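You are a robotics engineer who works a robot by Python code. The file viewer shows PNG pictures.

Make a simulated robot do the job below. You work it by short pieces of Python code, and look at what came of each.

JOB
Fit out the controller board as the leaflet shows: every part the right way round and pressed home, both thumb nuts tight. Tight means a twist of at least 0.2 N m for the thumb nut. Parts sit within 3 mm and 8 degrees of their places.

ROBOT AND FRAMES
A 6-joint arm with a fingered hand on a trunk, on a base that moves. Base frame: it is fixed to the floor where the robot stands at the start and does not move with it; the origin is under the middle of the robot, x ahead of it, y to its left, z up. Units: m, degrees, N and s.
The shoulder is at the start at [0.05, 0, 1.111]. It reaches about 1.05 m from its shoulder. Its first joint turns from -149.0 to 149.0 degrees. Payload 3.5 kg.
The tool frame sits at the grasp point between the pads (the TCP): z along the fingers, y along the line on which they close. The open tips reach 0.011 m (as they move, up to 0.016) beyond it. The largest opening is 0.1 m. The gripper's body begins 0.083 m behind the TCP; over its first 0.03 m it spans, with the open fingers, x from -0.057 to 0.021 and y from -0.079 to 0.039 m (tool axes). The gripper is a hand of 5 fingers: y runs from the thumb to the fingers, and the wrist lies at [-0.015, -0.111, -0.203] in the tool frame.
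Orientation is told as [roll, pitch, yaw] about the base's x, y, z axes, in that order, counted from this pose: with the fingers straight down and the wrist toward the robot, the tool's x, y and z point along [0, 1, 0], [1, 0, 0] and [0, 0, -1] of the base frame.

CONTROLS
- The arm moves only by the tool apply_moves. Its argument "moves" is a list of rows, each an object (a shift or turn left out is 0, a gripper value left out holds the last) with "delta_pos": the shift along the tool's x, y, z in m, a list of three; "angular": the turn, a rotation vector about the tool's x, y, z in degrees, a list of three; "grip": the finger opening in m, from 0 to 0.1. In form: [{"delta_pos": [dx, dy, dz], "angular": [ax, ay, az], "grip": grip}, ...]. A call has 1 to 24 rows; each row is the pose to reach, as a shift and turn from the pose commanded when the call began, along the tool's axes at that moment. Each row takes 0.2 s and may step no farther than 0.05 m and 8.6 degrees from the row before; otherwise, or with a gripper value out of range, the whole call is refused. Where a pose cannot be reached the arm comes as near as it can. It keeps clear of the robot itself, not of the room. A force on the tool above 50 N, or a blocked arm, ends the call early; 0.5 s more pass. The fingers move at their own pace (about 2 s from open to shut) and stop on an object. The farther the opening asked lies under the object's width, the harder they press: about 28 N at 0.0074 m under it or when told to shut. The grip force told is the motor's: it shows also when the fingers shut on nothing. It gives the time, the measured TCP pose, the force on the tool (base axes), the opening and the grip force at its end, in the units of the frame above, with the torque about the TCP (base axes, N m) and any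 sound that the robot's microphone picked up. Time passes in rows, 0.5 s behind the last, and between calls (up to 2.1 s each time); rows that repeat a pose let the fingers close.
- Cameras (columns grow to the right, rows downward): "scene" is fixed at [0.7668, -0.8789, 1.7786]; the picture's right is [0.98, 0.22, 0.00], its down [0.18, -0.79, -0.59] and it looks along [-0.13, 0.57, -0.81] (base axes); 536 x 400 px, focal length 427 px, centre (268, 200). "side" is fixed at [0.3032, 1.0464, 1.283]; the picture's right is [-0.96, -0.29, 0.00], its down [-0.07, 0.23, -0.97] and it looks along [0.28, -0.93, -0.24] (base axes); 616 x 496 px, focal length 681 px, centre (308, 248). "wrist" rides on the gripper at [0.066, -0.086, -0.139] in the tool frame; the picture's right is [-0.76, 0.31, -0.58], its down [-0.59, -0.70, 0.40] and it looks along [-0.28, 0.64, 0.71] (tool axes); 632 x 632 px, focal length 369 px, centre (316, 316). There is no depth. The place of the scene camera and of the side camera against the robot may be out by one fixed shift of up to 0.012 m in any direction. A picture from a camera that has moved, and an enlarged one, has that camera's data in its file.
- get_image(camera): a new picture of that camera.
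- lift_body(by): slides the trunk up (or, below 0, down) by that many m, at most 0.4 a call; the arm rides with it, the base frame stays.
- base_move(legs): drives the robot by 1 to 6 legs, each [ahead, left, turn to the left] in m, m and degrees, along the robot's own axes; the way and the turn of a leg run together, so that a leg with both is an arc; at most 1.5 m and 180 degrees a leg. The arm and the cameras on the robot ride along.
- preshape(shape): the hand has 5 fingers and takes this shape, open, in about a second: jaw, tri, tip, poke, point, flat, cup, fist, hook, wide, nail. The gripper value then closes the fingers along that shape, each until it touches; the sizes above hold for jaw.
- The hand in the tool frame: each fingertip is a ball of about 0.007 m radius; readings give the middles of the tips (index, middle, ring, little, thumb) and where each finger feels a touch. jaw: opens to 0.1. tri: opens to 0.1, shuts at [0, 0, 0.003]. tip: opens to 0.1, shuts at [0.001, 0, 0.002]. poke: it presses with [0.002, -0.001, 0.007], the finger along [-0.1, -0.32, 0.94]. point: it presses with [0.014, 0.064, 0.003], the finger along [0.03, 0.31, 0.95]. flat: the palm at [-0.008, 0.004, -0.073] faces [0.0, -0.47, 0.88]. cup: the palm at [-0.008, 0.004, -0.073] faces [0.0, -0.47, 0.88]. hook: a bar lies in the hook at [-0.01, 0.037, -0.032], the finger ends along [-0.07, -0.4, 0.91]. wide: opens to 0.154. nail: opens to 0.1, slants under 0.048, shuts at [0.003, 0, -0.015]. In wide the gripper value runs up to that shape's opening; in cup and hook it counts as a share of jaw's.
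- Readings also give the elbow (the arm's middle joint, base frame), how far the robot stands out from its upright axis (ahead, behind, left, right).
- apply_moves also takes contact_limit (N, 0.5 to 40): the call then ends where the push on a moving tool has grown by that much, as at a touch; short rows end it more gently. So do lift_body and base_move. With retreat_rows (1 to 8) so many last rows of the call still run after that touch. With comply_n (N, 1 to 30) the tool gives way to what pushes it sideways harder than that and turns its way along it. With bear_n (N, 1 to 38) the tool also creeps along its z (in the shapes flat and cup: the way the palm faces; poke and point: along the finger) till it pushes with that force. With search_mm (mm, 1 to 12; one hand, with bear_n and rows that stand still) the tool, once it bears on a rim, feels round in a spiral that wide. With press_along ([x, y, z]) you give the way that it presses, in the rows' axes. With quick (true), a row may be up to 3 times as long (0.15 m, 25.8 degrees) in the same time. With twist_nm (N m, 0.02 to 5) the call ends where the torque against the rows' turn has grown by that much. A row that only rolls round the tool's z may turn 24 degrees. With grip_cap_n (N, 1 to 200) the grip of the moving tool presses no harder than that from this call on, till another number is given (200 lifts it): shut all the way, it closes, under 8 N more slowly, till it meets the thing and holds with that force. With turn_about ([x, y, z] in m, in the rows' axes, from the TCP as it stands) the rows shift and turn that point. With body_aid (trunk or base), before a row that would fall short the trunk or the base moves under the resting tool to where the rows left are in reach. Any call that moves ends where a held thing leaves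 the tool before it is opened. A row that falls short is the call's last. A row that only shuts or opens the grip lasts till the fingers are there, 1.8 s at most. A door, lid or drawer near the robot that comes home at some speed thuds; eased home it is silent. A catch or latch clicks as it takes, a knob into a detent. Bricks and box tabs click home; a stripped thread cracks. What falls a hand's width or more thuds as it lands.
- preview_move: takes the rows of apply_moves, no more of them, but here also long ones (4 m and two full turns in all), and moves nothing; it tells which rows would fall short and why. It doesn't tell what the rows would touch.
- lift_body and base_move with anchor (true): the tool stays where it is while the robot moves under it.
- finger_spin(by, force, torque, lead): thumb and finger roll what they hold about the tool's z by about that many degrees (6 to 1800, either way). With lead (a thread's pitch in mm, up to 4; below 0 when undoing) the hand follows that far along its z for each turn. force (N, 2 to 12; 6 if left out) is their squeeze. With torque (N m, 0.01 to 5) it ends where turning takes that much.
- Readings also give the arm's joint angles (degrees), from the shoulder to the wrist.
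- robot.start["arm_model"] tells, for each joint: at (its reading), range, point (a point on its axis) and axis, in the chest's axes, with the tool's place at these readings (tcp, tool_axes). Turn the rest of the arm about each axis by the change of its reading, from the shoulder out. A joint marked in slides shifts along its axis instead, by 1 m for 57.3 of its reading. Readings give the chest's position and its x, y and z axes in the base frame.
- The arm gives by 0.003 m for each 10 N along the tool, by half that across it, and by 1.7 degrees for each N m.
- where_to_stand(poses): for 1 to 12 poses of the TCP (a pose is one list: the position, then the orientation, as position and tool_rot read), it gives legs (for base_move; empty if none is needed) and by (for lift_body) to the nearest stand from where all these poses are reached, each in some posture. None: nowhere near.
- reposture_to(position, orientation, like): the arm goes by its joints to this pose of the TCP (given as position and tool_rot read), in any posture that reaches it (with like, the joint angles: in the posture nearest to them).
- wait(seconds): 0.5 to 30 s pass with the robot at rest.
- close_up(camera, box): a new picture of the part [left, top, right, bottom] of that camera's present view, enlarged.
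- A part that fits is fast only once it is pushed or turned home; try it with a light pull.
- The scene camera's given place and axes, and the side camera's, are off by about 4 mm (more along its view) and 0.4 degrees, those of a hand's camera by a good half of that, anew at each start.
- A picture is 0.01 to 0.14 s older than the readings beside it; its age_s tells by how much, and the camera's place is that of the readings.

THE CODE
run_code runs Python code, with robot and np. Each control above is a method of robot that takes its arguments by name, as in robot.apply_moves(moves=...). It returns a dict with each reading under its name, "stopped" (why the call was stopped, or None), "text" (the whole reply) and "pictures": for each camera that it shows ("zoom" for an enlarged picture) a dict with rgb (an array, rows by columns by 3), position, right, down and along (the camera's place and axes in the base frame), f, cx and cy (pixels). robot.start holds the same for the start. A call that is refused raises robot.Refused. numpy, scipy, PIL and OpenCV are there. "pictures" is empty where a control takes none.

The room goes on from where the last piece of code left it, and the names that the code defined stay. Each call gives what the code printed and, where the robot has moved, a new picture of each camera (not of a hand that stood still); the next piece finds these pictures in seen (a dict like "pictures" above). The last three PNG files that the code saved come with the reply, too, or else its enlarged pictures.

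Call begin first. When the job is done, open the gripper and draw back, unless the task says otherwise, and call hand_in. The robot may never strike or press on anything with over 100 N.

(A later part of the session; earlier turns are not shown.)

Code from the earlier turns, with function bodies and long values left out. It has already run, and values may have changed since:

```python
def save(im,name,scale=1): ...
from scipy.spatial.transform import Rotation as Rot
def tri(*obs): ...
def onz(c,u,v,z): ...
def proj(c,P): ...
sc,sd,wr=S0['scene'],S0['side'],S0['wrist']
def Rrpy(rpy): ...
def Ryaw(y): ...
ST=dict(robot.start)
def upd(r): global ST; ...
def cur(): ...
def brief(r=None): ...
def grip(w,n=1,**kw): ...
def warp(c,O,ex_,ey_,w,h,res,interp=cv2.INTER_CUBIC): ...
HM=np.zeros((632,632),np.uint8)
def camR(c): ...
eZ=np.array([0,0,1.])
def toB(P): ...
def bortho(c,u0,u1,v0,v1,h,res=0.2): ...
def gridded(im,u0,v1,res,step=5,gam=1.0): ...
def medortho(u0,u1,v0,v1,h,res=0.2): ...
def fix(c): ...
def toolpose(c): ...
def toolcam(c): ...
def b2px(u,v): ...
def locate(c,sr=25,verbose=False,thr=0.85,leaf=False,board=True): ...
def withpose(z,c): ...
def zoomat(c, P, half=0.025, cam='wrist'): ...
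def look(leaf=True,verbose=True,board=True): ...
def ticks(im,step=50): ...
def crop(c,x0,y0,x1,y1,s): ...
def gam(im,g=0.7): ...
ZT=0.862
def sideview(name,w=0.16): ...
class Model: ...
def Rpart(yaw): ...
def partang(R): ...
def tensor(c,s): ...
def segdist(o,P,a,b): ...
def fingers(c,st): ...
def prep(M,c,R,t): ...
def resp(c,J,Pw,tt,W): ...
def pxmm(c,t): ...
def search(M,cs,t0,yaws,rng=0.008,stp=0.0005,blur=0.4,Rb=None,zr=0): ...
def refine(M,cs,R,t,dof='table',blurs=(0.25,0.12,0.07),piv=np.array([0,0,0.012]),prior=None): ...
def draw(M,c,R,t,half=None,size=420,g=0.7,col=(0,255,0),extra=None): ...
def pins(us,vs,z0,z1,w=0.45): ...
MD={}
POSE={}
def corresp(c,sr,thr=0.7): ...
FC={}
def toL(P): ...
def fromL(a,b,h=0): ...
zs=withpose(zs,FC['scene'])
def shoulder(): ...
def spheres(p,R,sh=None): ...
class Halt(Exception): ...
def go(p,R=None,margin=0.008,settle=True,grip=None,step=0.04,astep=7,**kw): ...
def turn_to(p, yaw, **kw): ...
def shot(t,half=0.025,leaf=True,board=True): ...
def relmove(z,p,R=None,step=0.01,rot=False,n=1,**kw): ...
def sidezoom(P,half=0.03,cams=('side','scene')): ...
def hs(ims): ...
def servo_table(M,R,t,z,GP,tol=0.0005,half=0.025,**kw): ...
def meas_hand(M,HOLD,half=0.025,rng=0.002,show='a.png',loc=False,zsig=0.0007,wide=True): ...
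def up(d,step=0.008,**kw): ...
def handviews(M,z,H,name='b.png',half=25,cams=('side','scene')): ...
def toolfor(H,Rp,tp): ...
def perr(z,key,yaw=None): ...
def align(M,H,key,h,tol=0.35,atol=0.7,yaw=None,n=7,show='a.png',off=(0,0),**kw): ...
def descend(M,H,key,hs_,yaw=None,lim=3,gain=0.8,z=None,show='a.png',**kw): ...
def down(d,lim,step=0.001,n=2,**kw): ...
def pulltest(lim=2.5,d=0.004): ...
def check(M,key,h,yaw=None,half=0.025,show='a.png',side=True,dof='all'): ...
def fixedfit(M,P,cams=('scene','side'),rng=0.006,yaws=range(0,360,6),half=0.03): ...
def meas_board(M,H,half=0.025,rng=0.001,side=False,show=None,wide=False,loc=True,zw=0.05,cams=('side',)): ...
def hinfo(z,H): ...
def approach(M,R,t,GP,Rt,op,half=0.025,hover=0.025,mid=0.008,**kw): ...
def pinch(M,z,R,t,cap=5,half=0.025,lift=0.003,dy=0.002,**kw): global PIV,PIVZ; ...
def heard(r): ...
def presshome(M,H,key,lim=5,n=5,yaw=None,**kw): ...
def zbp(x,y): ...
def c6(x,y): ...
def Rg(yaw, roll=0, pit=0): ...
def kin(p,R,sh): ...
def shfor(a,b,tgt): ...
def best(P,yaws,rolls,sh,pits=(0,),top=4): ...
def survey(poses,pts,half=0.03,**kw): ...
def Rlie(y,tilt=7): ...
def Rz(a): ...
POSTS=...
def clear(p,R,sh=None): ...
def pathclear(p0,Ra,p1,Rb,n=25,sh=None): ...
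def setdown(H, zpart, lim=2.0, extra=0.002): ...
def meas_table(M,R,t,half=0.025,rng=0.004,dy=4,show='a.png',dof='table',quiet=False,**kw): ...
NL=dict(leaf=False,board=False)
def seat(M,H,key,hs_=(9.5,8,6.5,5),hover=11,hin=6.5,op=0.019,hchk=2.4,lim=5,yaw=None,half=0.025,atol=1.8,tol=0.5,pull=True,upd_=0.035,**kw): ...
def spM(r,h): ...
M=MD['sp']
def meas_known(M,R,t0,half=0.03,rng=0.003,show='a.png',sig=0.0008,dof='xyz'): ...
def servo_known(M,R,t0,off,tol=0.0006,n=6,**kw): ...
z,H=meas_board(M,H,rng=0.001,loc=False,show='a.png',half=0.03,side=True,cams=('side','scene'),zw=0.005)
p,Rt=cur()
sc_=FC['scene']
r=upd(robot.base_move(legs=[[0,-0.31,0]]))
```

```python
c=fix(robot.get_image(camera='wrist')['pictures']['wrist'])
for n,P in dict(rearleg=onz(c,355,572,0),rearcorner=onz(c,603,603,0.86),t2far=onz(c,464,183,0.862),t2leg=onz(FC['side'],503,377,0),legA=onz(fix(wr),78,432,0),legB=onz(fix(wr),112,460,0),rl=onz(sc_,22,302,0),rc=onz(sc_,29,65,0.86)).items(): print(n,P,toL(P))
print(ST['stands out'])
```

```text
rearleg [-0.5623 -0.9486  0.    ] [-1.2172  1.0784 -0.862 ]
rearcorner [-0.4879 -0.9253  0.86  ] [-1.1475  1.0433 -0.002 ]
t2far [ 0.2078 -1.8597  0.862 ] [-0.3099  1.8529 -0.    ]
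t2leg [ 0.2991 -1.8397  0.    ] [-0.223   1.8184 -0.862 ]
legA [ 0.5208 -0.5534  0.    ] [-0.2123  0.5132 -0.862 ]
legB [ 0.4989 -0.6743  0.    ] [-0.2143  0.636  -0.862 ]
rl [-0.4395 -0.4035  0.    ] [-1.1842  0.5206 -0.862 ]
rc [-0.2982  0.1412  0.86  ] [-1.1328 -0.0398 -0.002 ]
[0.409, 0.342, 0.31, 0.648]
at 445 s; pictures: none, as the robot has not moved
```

```python
go([0.55,-0.42,1.12],Ryaw(-40),step=0.04);go([0.68,-0.12,1.10],Ryaw(0),step=0.04);go([0.62,0.12,1.10],Ryaw(45),step=0.04);go([0.52,0.36,1.08],Ryaw(90),step=0.04)
def drive_to(P,hd=None,**kw):
    x,y,h=ST['robot x, y, heading'];d=Rz(-h)@np.array([P[0]-x,P[1]-y,0])
    legs=[[float(d[0]),float(d[1]),0]]
    if hd is not None and abs(hd-h)>0.5: legs.append([0,0,float(hd-h)])
    r=upd(robot.base_move(legs=legs,**kw));x,y,h=r['robot x, y, heading'];print('base',r['robot x, y, heading'],toL(np.array([x,y,0]))[:2],r['stopped'],'tcp',toL(np.array(r['position'])),heard(r))
    if r['stopped']: raise Halt(r['stopped'])
drive_to(fromL(-0.67,0.06),-9.3)
drive_to(fromL(-0.67,0.98))
print(ST['stands out'],ST['joint angles'])
```

```text
Traceback (most recent call last):
  File "code74", line 2, in <module>
    go([0.55,-0.42,1.12],Ryaw(-40),step=0.04);go([0.68,-0.12,1.10],Ryaw(0),step=0.04);go([0.62,0.12,1.10],Ryaw(45),step=0.04);go([0.52,0.36,1.08],Ryaw(90),step=0.04)
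                                                                                      ~~^^^^^^^^^^^^^^^^^^^^^^^^^^^^^^^^^^^^^
  File "code26", line 32, in go
    if not t.startswith('every row'): raise Halt(t)
                                      ^^^^^^^^^^^^^
Halt: would fall short: row 2, 3, 4, 5, 6, 7 (row 2: joint 3 at its end (1 is at the shoulder); short by 0.025 m and 4.0 degrees; the last pose is in reach with the trunk moved by -0.1 m; with body_aid the robot looks for a place from which the rows are in reach)
fingertips at the last pose, as now bent (base frame): [[0.633, 0.135, 1.097], [0.613, 0.104, 1.133], [0.621, 0.09, 1.142], [0.628, 0.084, 1.15], [0.598, 0.1, 1.098]]
at 450 s; pictures: scene, wrist, side
```

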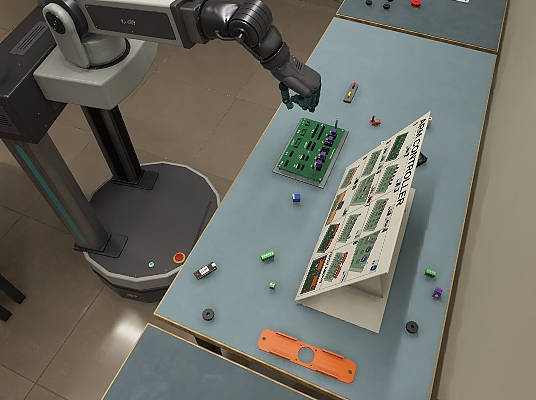

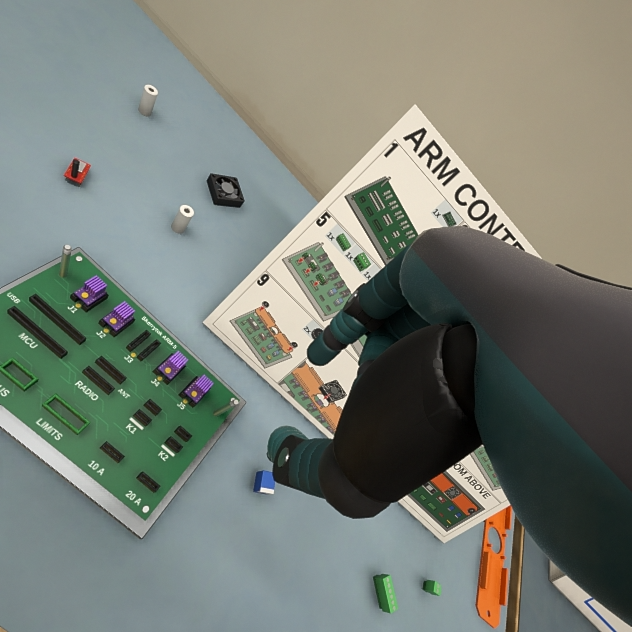

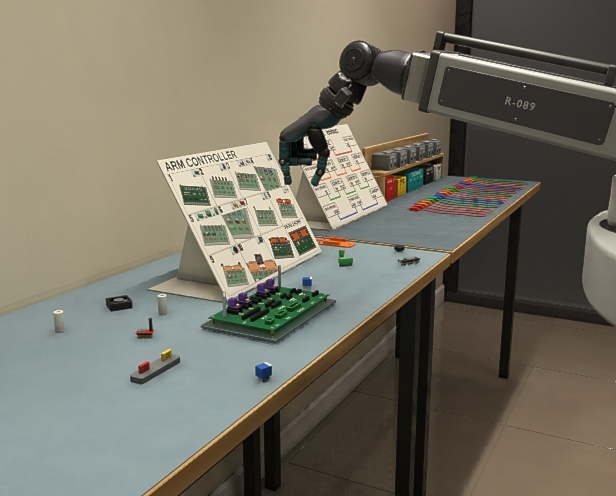

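```python
WOFF=np.array([-0.015,-0.111,-0.203])
def ygof(R):
    # R = Rz(yaw) * rest ; yaw taken from the pinch axis
    y=np.degrees(np.arctan2(R[1,1],R[0,1]));return y,Rz(-y)@R
def run_path(poses,grip=None,margin=0.008,settle=True,**kw):
    for p,R in poses:
        c=clear(p,R);m=min(c['leaf'],c['wall'],c['table'],c['post'][0])
        if m<margin: raise Halt('clearance %s at %s'%(c,p))
    i=0
    while i<len(poses):
        p0,Rc=cur();rows=[]
        for p,R in poses[i:i+20]:
            rv=Rot.from_matrix(Rc.T@R).as_rotvec(degrees=True)
            if np.linalg.norm(rv)>120 and rows: break
            rows.append(dict(delta_pos=[float(x) for x in Rc.T@(p-p0)],angular=[float(x) for x in rv]))
        i+=len(rows)
        t=robot.preview_move(moves=rows)['text']
        if not t.startswith('every row'): raise Halt(t)
        if grip is not None:
            for q in rows: q['grip']=float(grip)
        if i>=len(poses) and settle: rows+=[rows[-1]]*2
        r=upd(robot.apply_moves(moves=rows,**kw))
        if r['stopped']: brief();raise Halt(r['stopped'])
    return r
def sweep(p,R,step=0.03,astep=6,**kw):
    p=np.asarray(p,float);p0,Rc=cur();sh=shoulder()
    def pol(p,R):
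        w=p+R@WOFF-sh;hd=np.degrees(np.arctan2(w[1],w[0]));y,rest=ygof(R);return np.hypot(w[0],w[1]),hd,(y-hd+180)%360-180,rest
    r0,h0,y0,e0=pol(p0,Rc);r1,h1,y1,e1=pol(p,R);rv=Rot.from_matrix(e0.T@e1).as_rotvec()
    def at(s):
        hd=h0+(h1-h0)*s;Rs=Rz(hd+y0+(y1-y0)*s)@e0@Rot.from_rotvec(rv*s).as_matrix();rr=r0+(r1-r0)*s
        q=sh+rr*np.array([np.cos(np.radians(hd)),np.sin(np.radians(hd)),0])-Rs@WOFF;q[2]=p0[2]+(p[2]-p0[2])*s;return q,Rs
    D=[at(s) for s in np.linspace(0,1,41)]
    n=int(np.ceil(max(1,max(np.linalg.norm(a[0]-b[0]) for a,b in zip(D,D[1:]))*40/step,max(Rot.from_matrix(a[1].T@b[1]).magnitude() for a,b in zip(D,D[1:]))*40*57.3/astep)))
    return run_path([at((i+1)/n) for i in range(n)],**kw)
sweep([0.55,0.38,1.08],Ryaw(90))
def drive_to(P,hd=None,**kw):
    x,y,h=ST['robot x, y, heading'];d=Rz(-h)@np.array([P[0]-x,P[1]-y,0])
    legs=[[float(d[0]),float(d[1]),0]]
    if hd is not None and abs(hd-h)>0.5: legs.append([0,0,float(hd-h)])
    r=upd(robot.base_move(legs=legs,**kw));x,y,h=r['robot x, y, heading'];print('base',r['robot x, y, heading'],toL(np.array([x,y,0]))[:2],r['stopped'],'tcp',toL(np.array(r['position'])),heard(r))
    if r['stopped']: raise Halt(r['stopped'])
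drive_to(fromL(-0.67,0.06),-9.3)
drive_to(fromL(-0.67,0.98))
print(ST['stands out'],ST['joint angles'])
```

```text
base [0.1392, -0.0328, -9.2] [-0.673   0.0612] None tcp [-0.1763 -0.3126  0.2177] 
base [-0.0123, -0.9312, -10.3] [-0.6773  0.9722] None tcp [-0.1802  0.6083  0.2176] 
[0.556, 0.31, 0.415, 0.31] [-29.8, 99.0, 0.0, 3.0, 31.7, -80.0, -60.6]
at 460 s; pictures: scene, wrist, side
```

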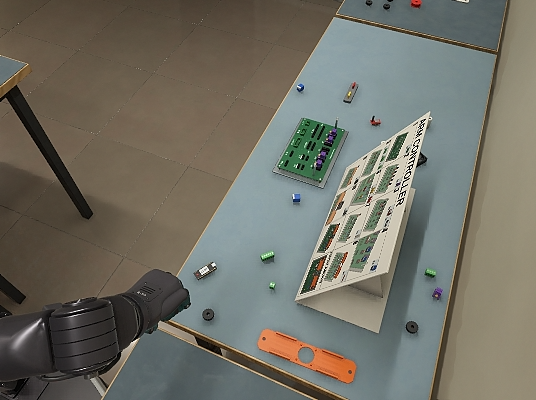

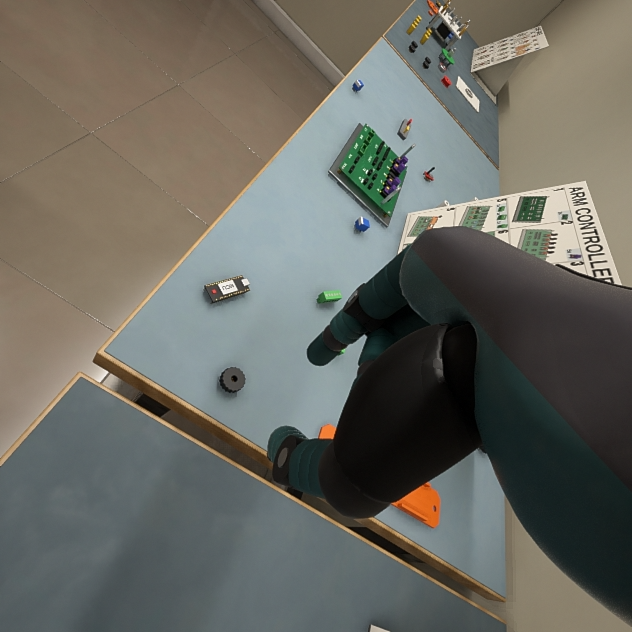

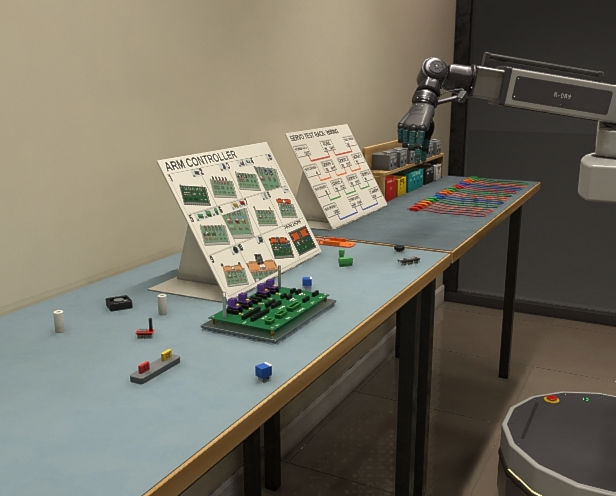

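```python
sweep(fromL(-0.33,0.45,0.2),Ryaw(95))
drive_to(fromL(-0.36,1.0),contact_limit=10)
print(clear(*cur()),ST['stands out'],toL(shoulder()))
sh=shoulder()
P=fromL(0.2686,0.239,0.016);print('t4');best(P,range(90,170,5),range(-65,0,5),sh,pits=(0,),top=5)
P=fromL(0.293,0.282,0.02);print('d5');best(P,range(80,170,5),range(-65,20,5),sh,top=12)
P=fromL(0.255,0.38,0.012);print('n2');best(P,range(60,150,10),range(-30,21,10),sh,top=4)
```

```text
base [0.2904, -1.0086, -10.2] [-0.366   0.9997] None tcp [-0.0229  0.4743  0.1964] 
{'leaf': 0.0978, 'il': 17, 'wall': 0.2568, 'iw': 7, 'table': 0.2016, 'post': (0.3933, 'S2', 15)} [0.436, 0.344, 0.576, 0.31] [-0.3143  0.9985  0.3383]
t4
   (115, -55, 0, np.float64(0.799), 30, {'leaf': 0.0149, 'il': 6, 'wall': 0.0443, 'iw': 23, 'table': 0.0142, 'post': (0.3048, 'fan', 15)})
   (120, -60, 0, np.float64(0.799), 32, {'leaf': 0.0087, 'il': 8, 'wall': 0.0427, 'iw': 12, 'table': 0.0103, 'post': (0.3087, 'fan', 15)})
   (115, -60, 0, np.float64(0.792), 26, {'leaf': 0.0074, 'il': 8, 'wall': 0.0441, 'iw': 23, 'table': 0.0103, 'post': (0.3056, 'fan', 15)})
   (110, -55, 0, np.float64(0.794), 25, {'leaf': 0.0033, 'il': 6, 'wall': 0.0452, 'iw': 23, 'table': 0.0142, 'post': (0.3021, 'fan', 15)})
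   (105, -50, 0, np.float64(0.798), 25, {'leaf': -0.0007, 'il': 6, 'wall': 0.0465, 'iw': 23, 'table': 0.0153, 'post': (0.2991, 'fan', 15)})
d5
   (100, -40, 0, np.float64(0.796), 33, {'leaf': 0.0254, 'il': 27, 'wall': 0.023, 'iw': 23, 'table': 0.0213, 'post': (0.3436, 'fan', 15)})
   (100, -45, 0, np.float64(0.786), 28, {'leaf': 0.0284, 'il': 27, 'wall': 0.0228, 'iw': 23, 'table': 0.0203, 'post': (0.3438, 'fan', 15)})
   (100, -50, 0, np.float64(0.778), 23, {'leaf': 0.0247, 'il': 3, 'wall': 0.0226, 'iw': 23, 'table': 0.0193, 'post': (0.3439, 'fan', 15)})
   (105, -45, 0, np.float64(0.79), 32, {'leaf': 0.0356, 'il': 3, 'wall': 0.0217, 'iw': 23, 'table': 0.0203, 'post': (0.3455, 'fan', 15)})
   (105, -50, 0, np.float64(0.781), 27, {'leaf': 0.0287, 'il': 3, 'wall': 0.0215, 'iw': 23, 'table': 0.0193, 'post': (0.3459, 'fan', 15)})
   (110, -45, 0, np.float64(0.795), 36, {'leaf': 0.0403, 'il': 3, 'wall': 0.0206, 'iw': 23, 'table': 0.0203, 'post': (0.3475, 'fan', 15)})
   (105, -55, 0, np.float64(0.773), 22, {'leaf': 0.0225, 'il': 3, 'wall': 0.0213, 'iw': 23, 'table': 0.0182, 'post': (0.3463, 'fan', 15)})
   (110, -50, 0, np.float64(0.786), 31, {'leaf': 0.0339, 'il': 3, 'wall': 0.0204, 'iw': 23, 'table': 0.0193, 'post': (0.3481, 'fan', 15)})
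   (110, -55, 0, np.float64(0.778), 27, {'leaf': 0.0276, 'il': 8, 'wall': 0.0203, 'iw': 23, 'table': 0.0182, 'post': (0.3487, 'fan', 15)})
   (115, -50, 0, np.float64(0.792), 36, {'leaf': 0.04, 'il': 3, 'wall': 0.0192, 'iw': 12, 'table': 0.0193, 'post': (0.3505, 'fan', 15)})
   (95, -45, 0, np.float64(0.784), 25, {'leaf': 0.0183, 'il': 24, 'wall': 0.024, 'iw': 23, 'table': 0.0203, 'post': (0.3423, 'fan', 15)})
   (115, -55, 0, np.float64(0.784), 33, {'leaf': 0.0338, 'il': 8, 'wall': 0.0193, 'iw': 23, 'table': 0.0182, 'post': (0.3513, 'fan', 15)})
n2
   (80, -20, 0, np.float64(0.734), 42, {'leaf': 0.0422, 'il': 0, 'wall': 0.0362, 'iw': 17, 'table': 0.016, 'post': (0.3934, 'S2', 0)})
   (90, -20, 0, np.float64(0.742), 47, {'leaf': 0.0417, 'il': 28, 'wall': 0.0409, 'iw': 17, 'table': 0.016, 'post': (0.3955, 'S2', 0)})
   (100, -20, 0, np.float64(0.754), 53, {'leaf': 0.0287, 'il': 29, 'wall': 0.0361, 'iw': 7, 'table': 0.016, 'post': (0.3986, 'S2', 0)})
   (80, -10, 0, np.float64(0.757), 51, {'leaf': 0.0408, 'il': 29, 'wall': 0.0256, 'iw': 17, 'table': 0.0168, 'post': (0.4041, 'S2', 0)})
at 469 s; pictures: scene, wrist, side
```

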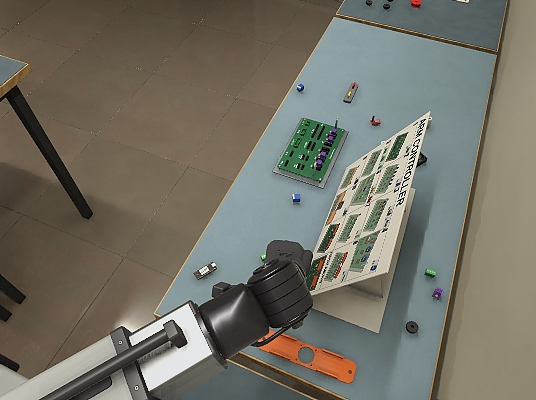

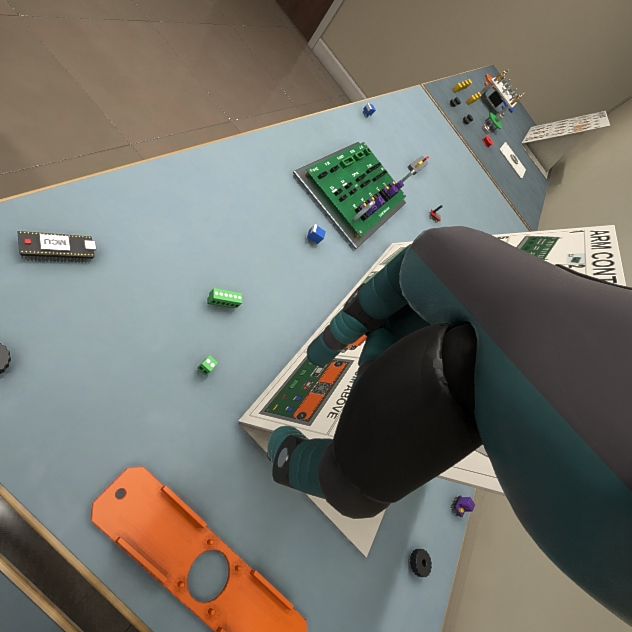

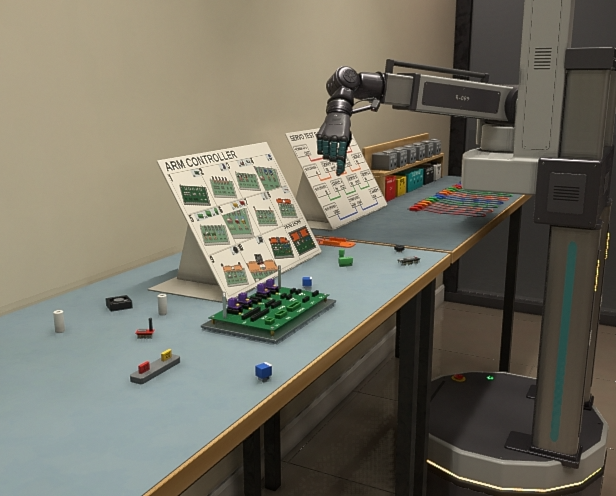

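```python
drive_to(fromL(-0.342,0.978),contact_limit=10)
PV={}
pts=dict(n2=fromL(0.2554,0.3802,0.008),t4=fromL(0.2686,0.239,0.01),d5=POSE['d5'][1]+[0,0,0.01],t2=np.array([0.69,-0.472,0.872]),t6=np.array([0.662,-0.402,0.872]),mcu=np.array([0.528,-0.467,0.872]),n1=np.array([0.567,-0.568,0.872]))
def survey(poses,pts,half=0.03,loc=True):
    for p,R in poses:
        sweep(p,R)
        c=robot.get_image(camera='wrist')['pictures']['wrist']
        c=locate(c,leaf=True,verbose=True,thr=0.8,sr=30) if loc else fix(c)
        for k,P in pts.items():
            u,v=proj(c,P);d=(P-c['position'])@c['along']
            if 20<u<612 and 20<v<612 and not HM[int(v),int(u)] and 0<d<0.33:
                z=zoomat(c,P,half);z['n']=c.get('n',0);PV.setdefault(k,[]).append(z)
survey([(fromL(0.10,0.50,0.10),Ryaw(85)),(fromL(0.22,0.45,0.08),Ryaw(75)),(fromL(0.25,0.42,0.06),Rg(95,-25)),(fromL(0.26,0.37,0.05),Rg(100,-40))],pts,loc=False,half=0.022)
print({k:len(v) for k,v in PV.items()})
for k,n in zip(['n2','t4','d5'],'abc'):
    if k in PV: save(hs([ticks(gam(z['rgb'])) for z in PV[k]]),n+'.png',0.7)
```

```text
base [0.3174, -0.9902, -10.1] [-0.3423  0.9771] None tcp [0.0009 0.4527 0.1968] 
{'t2': 1, 't6': 1, 'n2': 2, 't4': 1}
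at 477 s; pictures: scene, wrist, side, a.png, b.png
```

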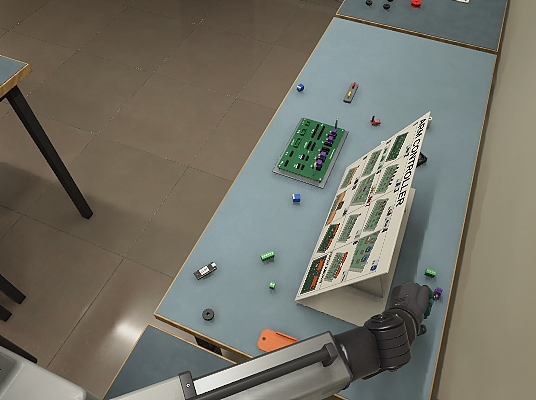

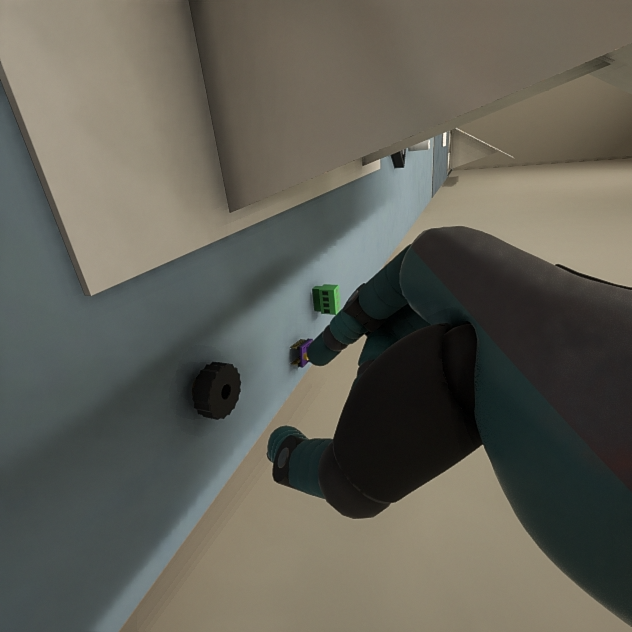

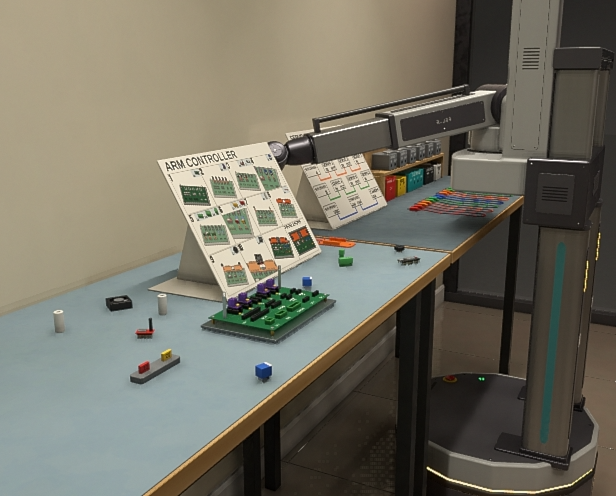

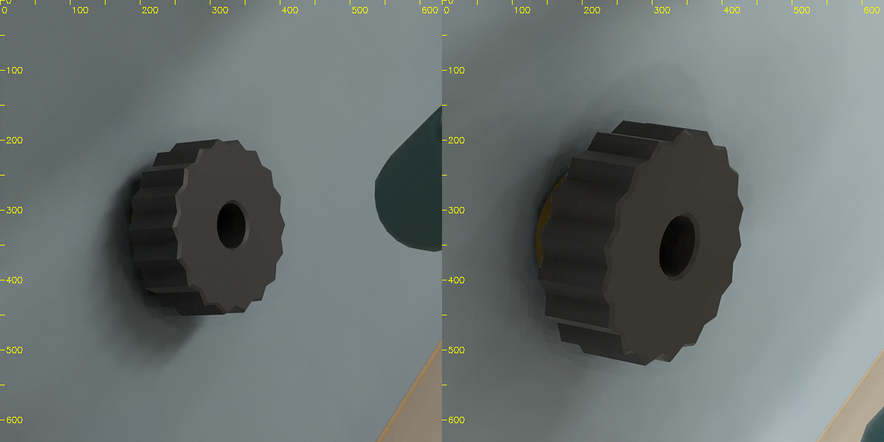

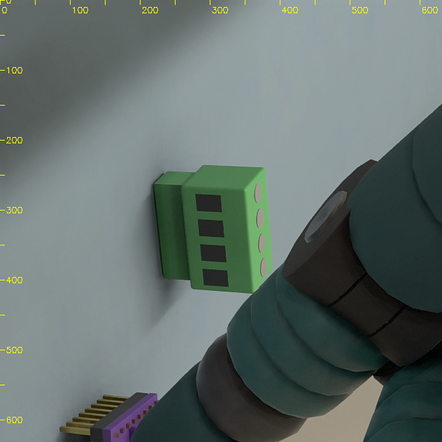

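```python
def elev(c,P,w=0.04,h=0.035,res=0.0001,step=5):
    d=P-c['position'];d[2]=0;d/=np.linalg.norm(d);e1=np.cross(d,eZ)
    im,uv=warp(c,np.array([P[0],P[1],ZT+h-0.005])-e1*w/2,e1,-eZ,w,h,res);return gridded(im,-w*500,h*1000-5,res*1000,step,0.6)
ims=[]
for k,P in dict(n1=onz(FC['scene'],208.3,314,ZT+0.014),t6=onz(FC['scene'],267.5,256,ZT+0.018),t2=onz(FC['scene'],272.5,285,ZT+0.018)).items():
    print(k,P);q=zoomat(FC['side'],P,0.03,'side');ims.append(elev(q,P))
save(hs(ims),'a.png')
save(hs([ticks(gam(PV['t6'][0]['rgb'])),ticks(gam(PV['t2'][0]['rgb']))]),'b.png')
for z in PV['n2']:
    pass
print(tri((PV['n2'][0],331,321),(PV['n2'][1],338,351),(zs,292.5,322)))
```

```text
n1 [ 0.5692 -0.5697  0.876 ]
t6 [ 0.6636 -0.4046  0.88  ]
t2 [ 0.6911 -0.474   0.88  ]
(array([ 1.0041, -0.4991,  0.8731]), array([0.0006, 0.0012, 0.0009]))
at 477 s; pictures: a.png, b.png
```

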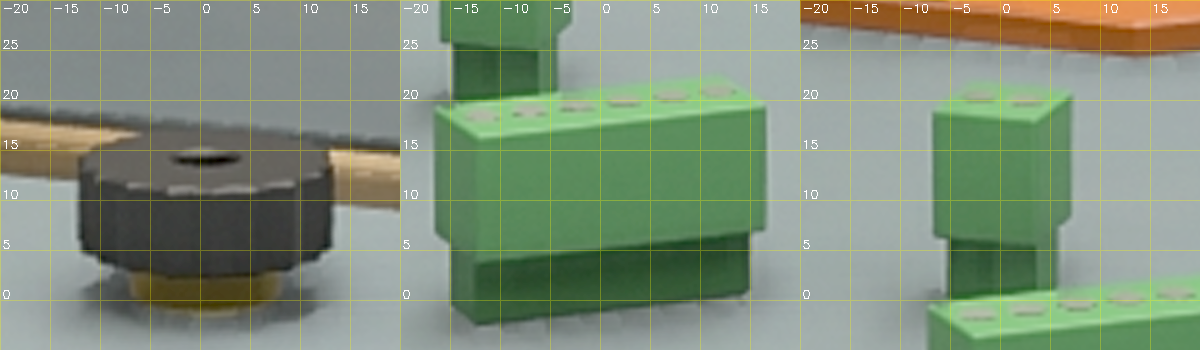

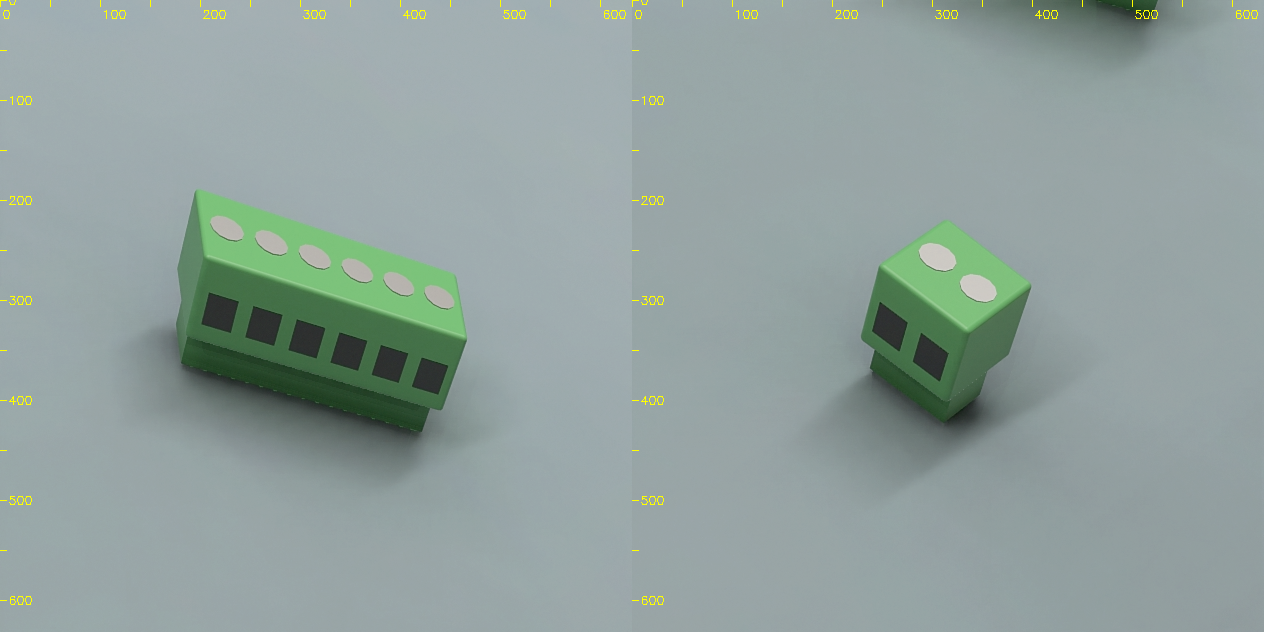

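```python
def addlines(M,segs,w=1.0):
    P=[];T=[]
    for a,b in segs:
        a=np.array(a,float);b=np.array(b,float);L=np.linalg.norm(b-a);n=max(1,int(L/M.step))
        for k in range(n): P.append(a+(b-a)*(k+.5)/n);T.append((b-a)/L)
    M.P=np.vstack([M.P.reshape(-1,3),P]);M.T=np.vstack([M.T.reshape(-1,3),T]);M.W=np.concatenate([M.W,np.full(len(P),w)]);return M
def loop(ps): return [(ps[i],ps[(i+1)%len(ps)]) for i in range(len(ps))]
def termM(n,q):
    e,d1,f,d2,z1,z2,vo,rs,hz0,hz1,hw=q;L=n*2.54;us=[(i-(n-1)/2)*5.08 for i in range(n)]
    M=Model([(-L-e,L+e,vo-d1,vo+d1,z1,z2),(-L+f,L-f,-d2,d2,0,z1+.01)],rings=[(u,vo,rs,z2+0.1) for u in us])
    for u in us: addlines(M,loop([(u-hw,vo-d1-.05,hz0),(u+hw,vo-d1-.05,hz0),(u+hw,vo-d1-.05,hz1),(u-hw,vo-d1-.05,hz1)]))
    return M
def fitdims(mk,q,items,steps=(0.4,0.2,0.1),dof='table',rounds=2):
    # items: [arg, cam, R, t]
    q=list(q)
    def sc(q,bl):
        S=0;cache={}
        for a,c,R,t in items:
            if a not in cache: cache[a]=mk(a,q)
            P,tt,W=prep(cache[a],c,R,t);S+=resp(c,tensor(c,max(0.8,bl*pxmm(c,t))),P@R.T+t,tt,W)[0]
        return S/len(items)
    for st in steps:
        for rd in range(rounds):
            for it in items: it[2],it[3],s=refine(mk(it[0],q),[it[1]],it[2],it[3],dof,blurs=(st*.7,))
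            for i in range(len(q)):
                o=[(sc(q[:i]+[q[i]+d*st]+q[i+1:],st*.7),d) for d in (-2,-1,-.5,0,.5,1,2)];q[i]+=max(o)[1]*st
        print(np.round(q,2),round(sc(q,st*.7),3))
    return q
q=[0.2,5.5,0.6,3.5,7,19,0,1.8,9,13,1.7];items=[]
for k,n,P in [('t6',6,[0.6636,-0.4046,ZT]),('t2',2,[0.6911,-0.474,ZT]),('t4',4,fromL(0.2686,0.239))]:
    c=PV[k][0];b=search(termM(n,q),[c],np.array(P),range(0,150,5),0.005);print(k,[(round(float(x[0]),2),x[1]) for x in b[:3]],b[0][3]);items.append([n,c,b[0][2],b[0][3]])
    if k!='t4':
        c=zoomat(FC['side'],np.array(P)+[0,0,0.01],0.03,'side');b2=search(termM(n,q),[c],b[0][3],[b[0][1]],0.004,zr=0.001);items.append([n,c,b2[0][2],b2[0][3]])
qt=fitdims(termM,q,items)
save(hs([draw(termM(a,qt),c,R,t,size=320) for a,c,R,t in items]),'a.png')
for a,c,R,t in items: print(a,t,partang(R))
```

```text
t6 [(0.64, 125), (0.57, 130), (0.5, 120)] [ 0.6626 -0.4021  0.862 ]
t2 [(0.61, 85), (0.58, 80), (0.55, 90)] [ 0.6906 -0.474   0.862 ]
t4 [(0.63, 80), (0.6, 85), (0.57, 75)] [ 1.0392 -0.3641  0.862 ]
[ 0.4  5.9  0.4  3.5  6.6 19.2  0.   1.6  9.  14.   1.7] 0.644
[ 0.4  5.9  0.4  3.4  6.5 19.2  0.   1.8  9.1 14.1  1.7] 0.624
[ 0.35  5.9   0.35  3.45  6.5  19.2   0.    1.75  9.1  14.1   1.7 ] 0.603
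6 [ 0.6627 -0.4023  0.862 ] [  0.       0.     126.0037]
6 [ 0.6637 -0.4052  0.862 ] [  0.       0.     126.5108]
2 [ 0.6904 -0.4739  0.862 ] [ 0.      0.     85.0647]
2 [ 0.6912 -0.4755  0.8625] [ 0.      0.     86.9536]
4 [ 1.0391 -0.3641  0.862 ] [ 0.      0.     80.3697]
at 477 s; pictures: a.png
```

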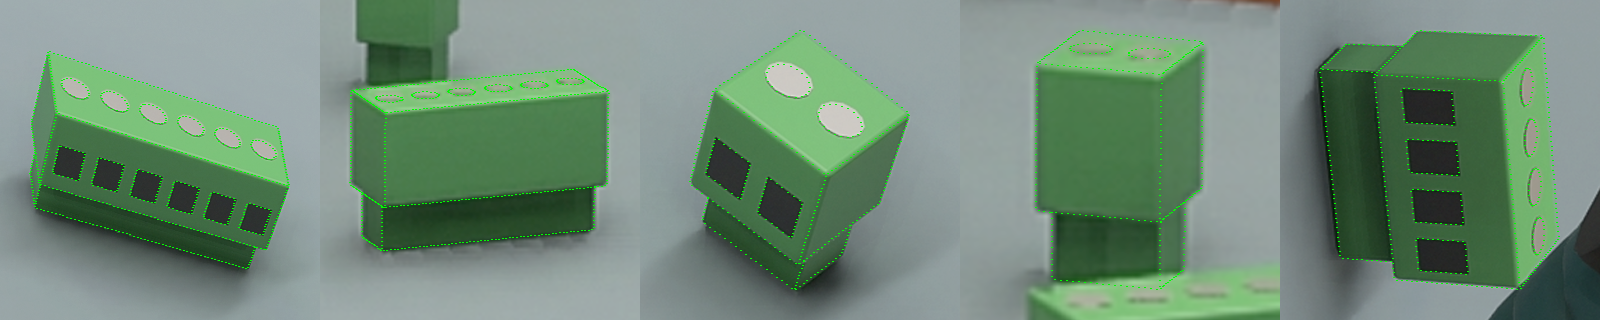

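```python
for n in (2,4,6): MD['t%d'%n]=termM(n,qt)
POSE['t6']=(Rpart(126.2),np.array([0.663,-0.403,ZT]));POSE['t2']=(Rpart(85.3),np.array([0.6907,-0.4742,ZT]))
def nutM(a,q):
    ro,ri,z0,z1,rc,rh=q;N=18
    M=Model([],cyls=[(0,0,rc,0.2,z0)],rings=[(0,0,rh,z1),(0,0,rh-0.45,z1-0.45)])
    V=[((ro if i%2==0 else ri)*np.cos(np.pi*i/N),(ro if i%2==0 else ri)*np.sin(np.pi*i/N)) for i in range(2*N)]
    addlines(M,loop([(x,y,z1-0.15) for x,y in V]));addlines(M,loop([(x,y,z0) for x,y in V]),0.7);addlines(M,[((x,y,z0),(x,y,z1)) for x,y in V[::2]],0.3)
    M.occc=[(0,0,ri-0.25,z0+0.05,z1-0.5)]
    return M
_vis=Model.visible
def visible2(s,cam):
    P,T,W=_vis(s,cam)
    for (u,v,r,z0,z1) in getattr(s,'occc',[]):
        Pm=P*1000;D=cam-Pm;D/=np.linalg.norm(D,axis=1)[:,None];D[abs(D)<1e-9]=1e-9;O=Pm+D*0.12
        o=O[:,:2]-[u,v];A=(D[:,:2]**2).sum(1);Bq=(o*D[:,:2]).sum(1);C=(o**2).sum(1)-r**2;ds=Bq**2-A*C;q=np.sqrt(ds.clip(0))
        ta=(z0-O[:,2])/D[:,2];tb=(z1-O[:,2])/D[:,2]
        k=~((ds>0)&(np.maximum((-Bq-q)/A,np.minimum(ta,tb)).clip(0)<np.minimum((-Bq+q)/A,np.maximum(ta,tb))));P,T,W=P[k],T[k],W[k]
    return P,T,W
Model.visible=visible2
q=[12.8,11.8,4,12.3,7.3,3.6];items=[]
for c,P in [(PV['n2'][0],[1.004,-0.499,ZT]),(PV['n2'][1],[1.004,-0.499,ZT]),(zoomat(FC['side'],np.array([0.569,-0.57,0.87]),0.03,'side'),[0.569,-0.57,ZT])]:
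    b=search(nutM(0,q),[c],np.array(P),np.arange(0,20,2),0.003,zr=0.001);print(b[0][0],b[0][1],b[0][3]);items.append([0,c,b[0][2],b[0][3]])
qn=fitdims(nutM,q,items);MD['nut']=nutM(0,qn)
save(hs([draw(MD['nut'],c,R,t,size=420,g=0.5) for a,c,R,t in items]),'a.png')
POSE['n2']=(items[1][2],np.array([1.0038,-0.4985,ZT]))
for a,c,R,t in items: print(t)
sh=shoulder()
def table(P,yaws,rolls,pits):
    for y in yaws:
        o=[]
        for r_ in rolls:
            for pt in pits:
                R=Rg(y,r_,pt);L,j5=kin(P,R,sh)
                if not(0.49<L<0.805 and j5<110): continue
                c=clear(P,R,sh);o.append((min(c['leaf'],c['wall']+0.005,c['table']+0.008,0.03)-2e-4*abs(pt)-3e-5*abs(r_),y,r_,pt,round(L,3),round(j5),c))
        if o: print(max(o,key=lambda x:x[0])[1:])
print('t4');table(fromL(0.2686,0.239,0.016),range(80,125,10),range(-65,0,5),(0,-10,-20,10,20))
print('d5');table(fromL(0.293,0.282,0.018),range(70,150,10),range(-65,0,5),(0,-10,10))
```

```text
0.6452113798940882 16 [ 1.0025 -0.5005  0.862 ]
0.616124865543782 16 [ 1.0025 -0.502   0.863 ]
0.47777985208328433 12 [ 0.569 -0.572  0.863]
[12.8 12.4  4.  12.3  7.1  3.6] 0.615
[12.9 12.2  3.9 12.3  7.   3.6] 0.574
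[12.9  12.1   3.9  12.3   7.05  3.35] 0.536
[ 1.0026 -0.5004  0.862 ]
[ 1.0024 -0.5021  0.863 ]
[ 0.569  -0.5719  0.863 ]
t4
(80, -10, -20, np.float64(0.798), 37, {'leaf': 0.0102, 'il': 8, 'wall': 0.0138, 'iw': 17, 'table': 0.0095, 'post': (0.3111, 'fan', 15)})
(90, -15, -20, np.float64(0.805), 41, {'leaf': 0.0263, 'il': 8, 'wall': 0.0177, 'iw': 7, 'table': 0.0093, 'post': (0.3096, 'fan', 15)})
(100, -25, -20, np.float64(0.8), 41, {'leaf': 0.0377, 'il': 8, 'wall': 0.0201, 'iw': 7, 'table': 0.0084, 'post': (0.3099, 'fan', 15)})
(110, -35, -10, np.float64(0.798), 42, {'leaf': 0.0281, 'il': 27, 'wall': 0.0306, 'iw': 7, 'table': 0.0127, 'post': (0.3054, 'fan', 15)})
(120, -50, 0, np.float64(0.783), 38, {'leaf': 0.0257, 'il': 27, 'wall': 0.0415, 'iw': 12, 'table': 0.0153, 'post': (0.3065, 'fan', 15)})
d5
(70, -25, -10, np.float64(0.764), 26, {'leaf': 0.0054, 'il': 8, 'wall': 0.0031, 'iw': 17, 'table': 0.0161, 'post': (0.3461, 'S2', 8)})
(80, -30, -10, np.float64(0.76), 26, {'leaf': 0.0201, 'il': 27, 'wall': 0.0109, 'iw': 17, 'table': 0.0154, 'post': (0.3483, 'fan', 15)})
(90, -35, -10, np.float64(0.757), 27, {'leaf': 0.0354, 'il': 27, 'wall': 0.0192, 'iw': 17, 'table': 0.0147, 'post': (0.3481, 'fan', 15)})
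(100, -45, 0, np.float64(0.756), 27, {'leaf': 0.0286, 'il': 27, 'wall': 0.0228, 'iw': 23, 'table': 0.0183, 'post': (0.3435, 'fan', 15)})
(110, -45, 0, np.float64(0.765), 35, {'leaf': 0.0399, 'il': 3, 'wall': 0.0206, 'iw': 23, 'table': 0.0183, 'post': (0.3472, 'fan', 15)})
(120, -55, 0, np.float64(0.761), 38, {'leaf': 0.0326, 'il': 31, 'wall': 0.0172, 'iw': 12, 'table': 0.0162, 'post': (0.3539, 'fan', 15)})
(130, -65, 10, np.float64(0.762), 41, {'leaf': 0.0221, 'il': 31, 'wall': 0.014, 'iw': 12, 'table': 0.0135, 'post': (0.3592, 'fan', 15)})
(140, -65, 10, np.float64(0.784), 52, {'leaf': 0.0045, 'il': 32, 'wall': -0.0057, 'iw': 7, 'table': 0.0135, 'post': (0.3612, 'fan', 22)})
at 477 s; pictures: a.png
```

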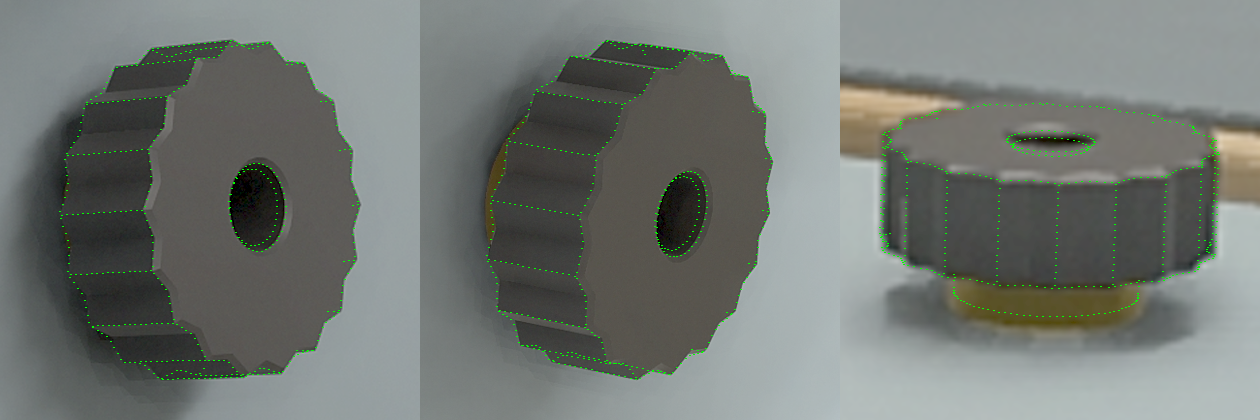

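```python
qn=[12.9,12.1,4.8,13.0,7.1,3.45];MD['nut']=nutM(0,qn);M=MD['nut']
R,t=POSE['n2'];Rt=Rg(85,-12)
go(fromL(0.255,0.39,0.05),Rt,step=0.015,grip=0.04);go(t+[0,0,0.035],Rt,step=0.01)
z,R,t=meas_table(M,R,t,dy=10,**NL)
GP=R.T@(np.array([0,0,0.0092])-Rt@[0.0005,0.0,0.003])
z,R,t=servo_table(M,R,t,z,GP+[0,0,0.008],tol=0.0015,**NL)
z,R,t=servo_table(M,R,t,z,GP,tol=0.0008,**NL)
z,H=pinch(M,z,R,t,cap=4,dy=0.001)
```

```text
table fit [ 1.0019 -0.501   0.862 ] yaw 15.24 score 0.552 n 0 corr [0. 0. 0.]
table fit [ 1.003  -0.4987  0.862 ] yaw 15.2 score 0.538 n 0 corr [0. 0. 0.]
table fit [ 1.0037 -0.5006  0.862 ] yaw 15.27 score 0.541 n 0 corr [0. 0. 0.]
table fit [ 1.0036 -0.4987  0.862 ] yaw 15.15 score 0.464 n 0 corr [0. 0. 0.]
servo rest [-0.33  1.3   1.11]
table fit [ 1.003  -0.5009  0.862 ] yaw 15.19 score 0.513 n 0 corr [0. 0. 0.]
table fit [ 1.0036 -0.5006  0.862 ] yaw 15.24 score 0.535 n 0 corr [0. 0. 0.]
servo rest [-0.14  0.57  0.62]
hold [ 2.25  1.66 12.57] ang [-0.99 -0.68 11.1 ] score 0.555 w 0.0231 gf 3.9 touch [[-0.001, 0.0137, 0.0043], [0.0023, -0.011, 0.0015]]
at 486 s; pictures: scene, wrist, side, a.png
```

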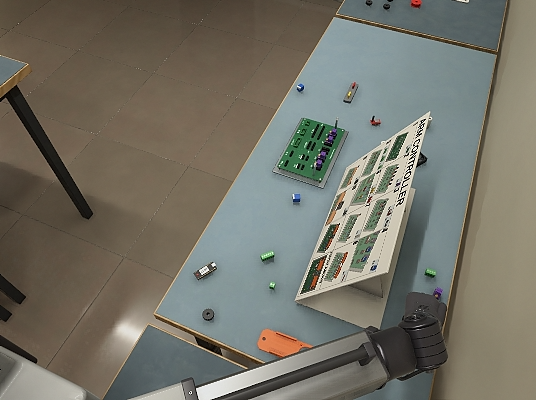

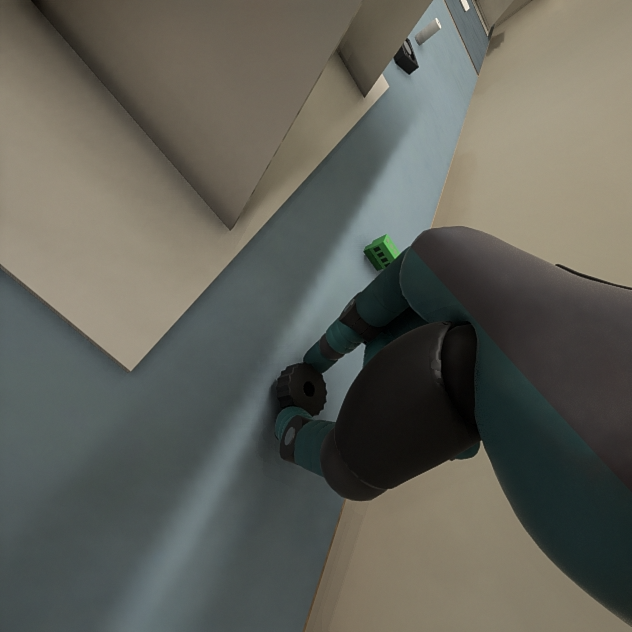

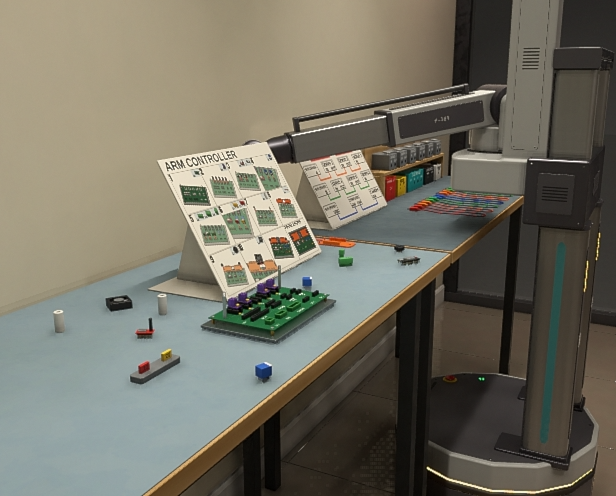

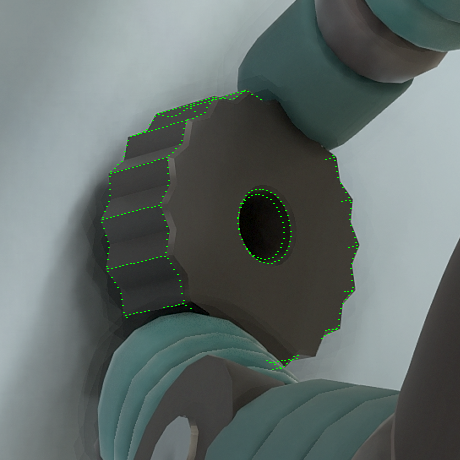

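```python
def carry(way,step=0.02,astep=6,**kw):
    # way: list of (position, yaw); tilt of the hand against gravity stays
    p0,Rc=cur();y0,rest=ygof(Rc);poses=[]
    for p,y in way:
        p=np.asarray(p,float);y=y0 if y is None else y0+((y-y0+180)%360-180)
        n=int(max(1,np.ceil(np.linalg.norm(p-p0)/step),np.ceil(abs(y-y0)/astep)))
        poses+=[(p0+(p-p0)*(i+1)/n,Rz(y0+(y-y0)*(i+1)/n)@rest) for i in range(n)];p0,y0=p,y
    return run_path(poses,**kw)
def putdown(M,H,op,half=0.025,lim=1.6,away=(0,0,0.035),name=None):
    z,H=meas_board(M,H,rng=0.0015,loc=False,half=half);hinfo(z,H)
    r=setdown(H,ZT,lim=lim,extra=0.002)
    z,H=meas_board(M,H,rng=0.0015,loc=False,half=half,show='a.png');hinfo(z,H);R,t=z['part'];print(t)
    if abs(partang(R)[:2]).max()>8 or z['score']<0.4: raise Halt('tilted')
    grip(op,2);p,Rt=cur();go(p+away,step=0.008,contact_limit=3,margin=0.002)
    R=Rpart(partang(R)[2]);t=np.array([t[0],t[1],ZT]);z,R,t=meas_table(M,R,t,half=half,show='b.png',**NL)
    if name: POSE[name]=(R,t)
    return R,t
carry([(fromL(0.25,0.385,0.028),None),(fromL(0.24,0.47,0.028),None),(fromL(0.10,0.475,0.03),110),(fromL(-0.06,0.47,0.04),135),(np.array([0.63,-0.40,ZT+0.04]),125),(np.array([0.60,-0.32,ZT+0.03]),100)])
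R,t=putdown(M,H,0.04,name='n2')
```

```text
Traceback (most recent call last):
  File "code82", line 19, in <module>
    carry([(fromL(0.25,0.385,0.028),None),(fromL(0.24,0.47,0.028),None),(fromL(0.10,0.475,0.03),110),(fromL(-0.06,0.47,0.04),135),(np.array([0.63,-0.40,ZT+0.04]),125),(np.array([0.60,-0.32,ZT+0.03]),100)])
    ~~~~~^^^^^^^^^^^^^^^^^^^^^^^^^^^^^^^^^^^^^^^^^^^^^^^^^^^^^^^^^^^^^^^^^^^^^^^^^^^^^^^^^^^^^^^^^^^^^^^^^^^^^^^^^^^^^^^^^^^^^^^^^^^^^^^^^^^^^^^^^^^^^^^^^^^^^^^^^^^^^^^^^^^^^^^^^^^^^^^^^^^^^^^^^^^^^^^^^^^^
  File "code82", line 9, in carry
    return run_path(poses,**kw)
  File "code75", line 9, in run_path
    if m<margin: raise Halt('clearance %s at %s'%(c,p))
                 ^^^^^^^^^^^^^^^^^^^^^^^^^^^^^^^^^^^^^^
Halt: clearance {'leaf': 0.0079, 'il': 25, 'wall': 0.0437, 'iw': 17, 'table': 0.0326, 'post': (0.4603, 'S2', 0)} at [ 0.9741 -0.5839  0.89  ]
at 486 s; pictures: none, as the robot has not moved
```

```python
OUT=[(fromL(0.22,0.43,0.03),None),(fromL(0.11,0.475,0.032),110),(fromL(-0.06,0.475,0.04),135)]
carry([(fromL(0.25,0.385,0.028),None)]+OUT+[(np.array([0.63,-0.40,ZT+0.04]),125),(np.array([0.60,-0.32,ZT+0.03]),100)])
R,t=putdown(M,H,0.04,name='n2')
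```

```text
Traceback (most recent call last):
  File "code83", line 3, in <module>
    carry([(fromL(0.25,0.385,0.028),None)]+OUT+[(np.array([0.63,-0.40,ZT+0.04]),125),(np.array([0.60,-0.32,ZT+0.03]),100)])
    ~~~~~^^^^^^^^^^^^^^^^^^^^^^^^^^^^^^^^^^^^^^^^^^^^^^^^^^^^^^^^^^^^^^^^^^^^^^^^^^^^^^^^^^^^^^^^^^^^^^^^^^^^^^^^^^^^^^^^^^
  File "code82", line 9, in carry
    return run_path(poses,**kw)
  File "code75", line 9, in run_path
    if m<margin: raise Halt('clearance %s at %s'%(c,p))
                 ^^^^^^^^^^^^^^^^^^^^^^^^^^^^^^^^^^^^^^
Halt: clearance {'leaf': 0.0069, 'il': 17, 'wall': 0.1753, 'iw': 7, 'table': 0.0393, 'post': (0.3745, 'S2', 17)} at [ 0.7891 -0.5587  0.8967]
at 486 s; pictures: none, as the robot has not moved
```

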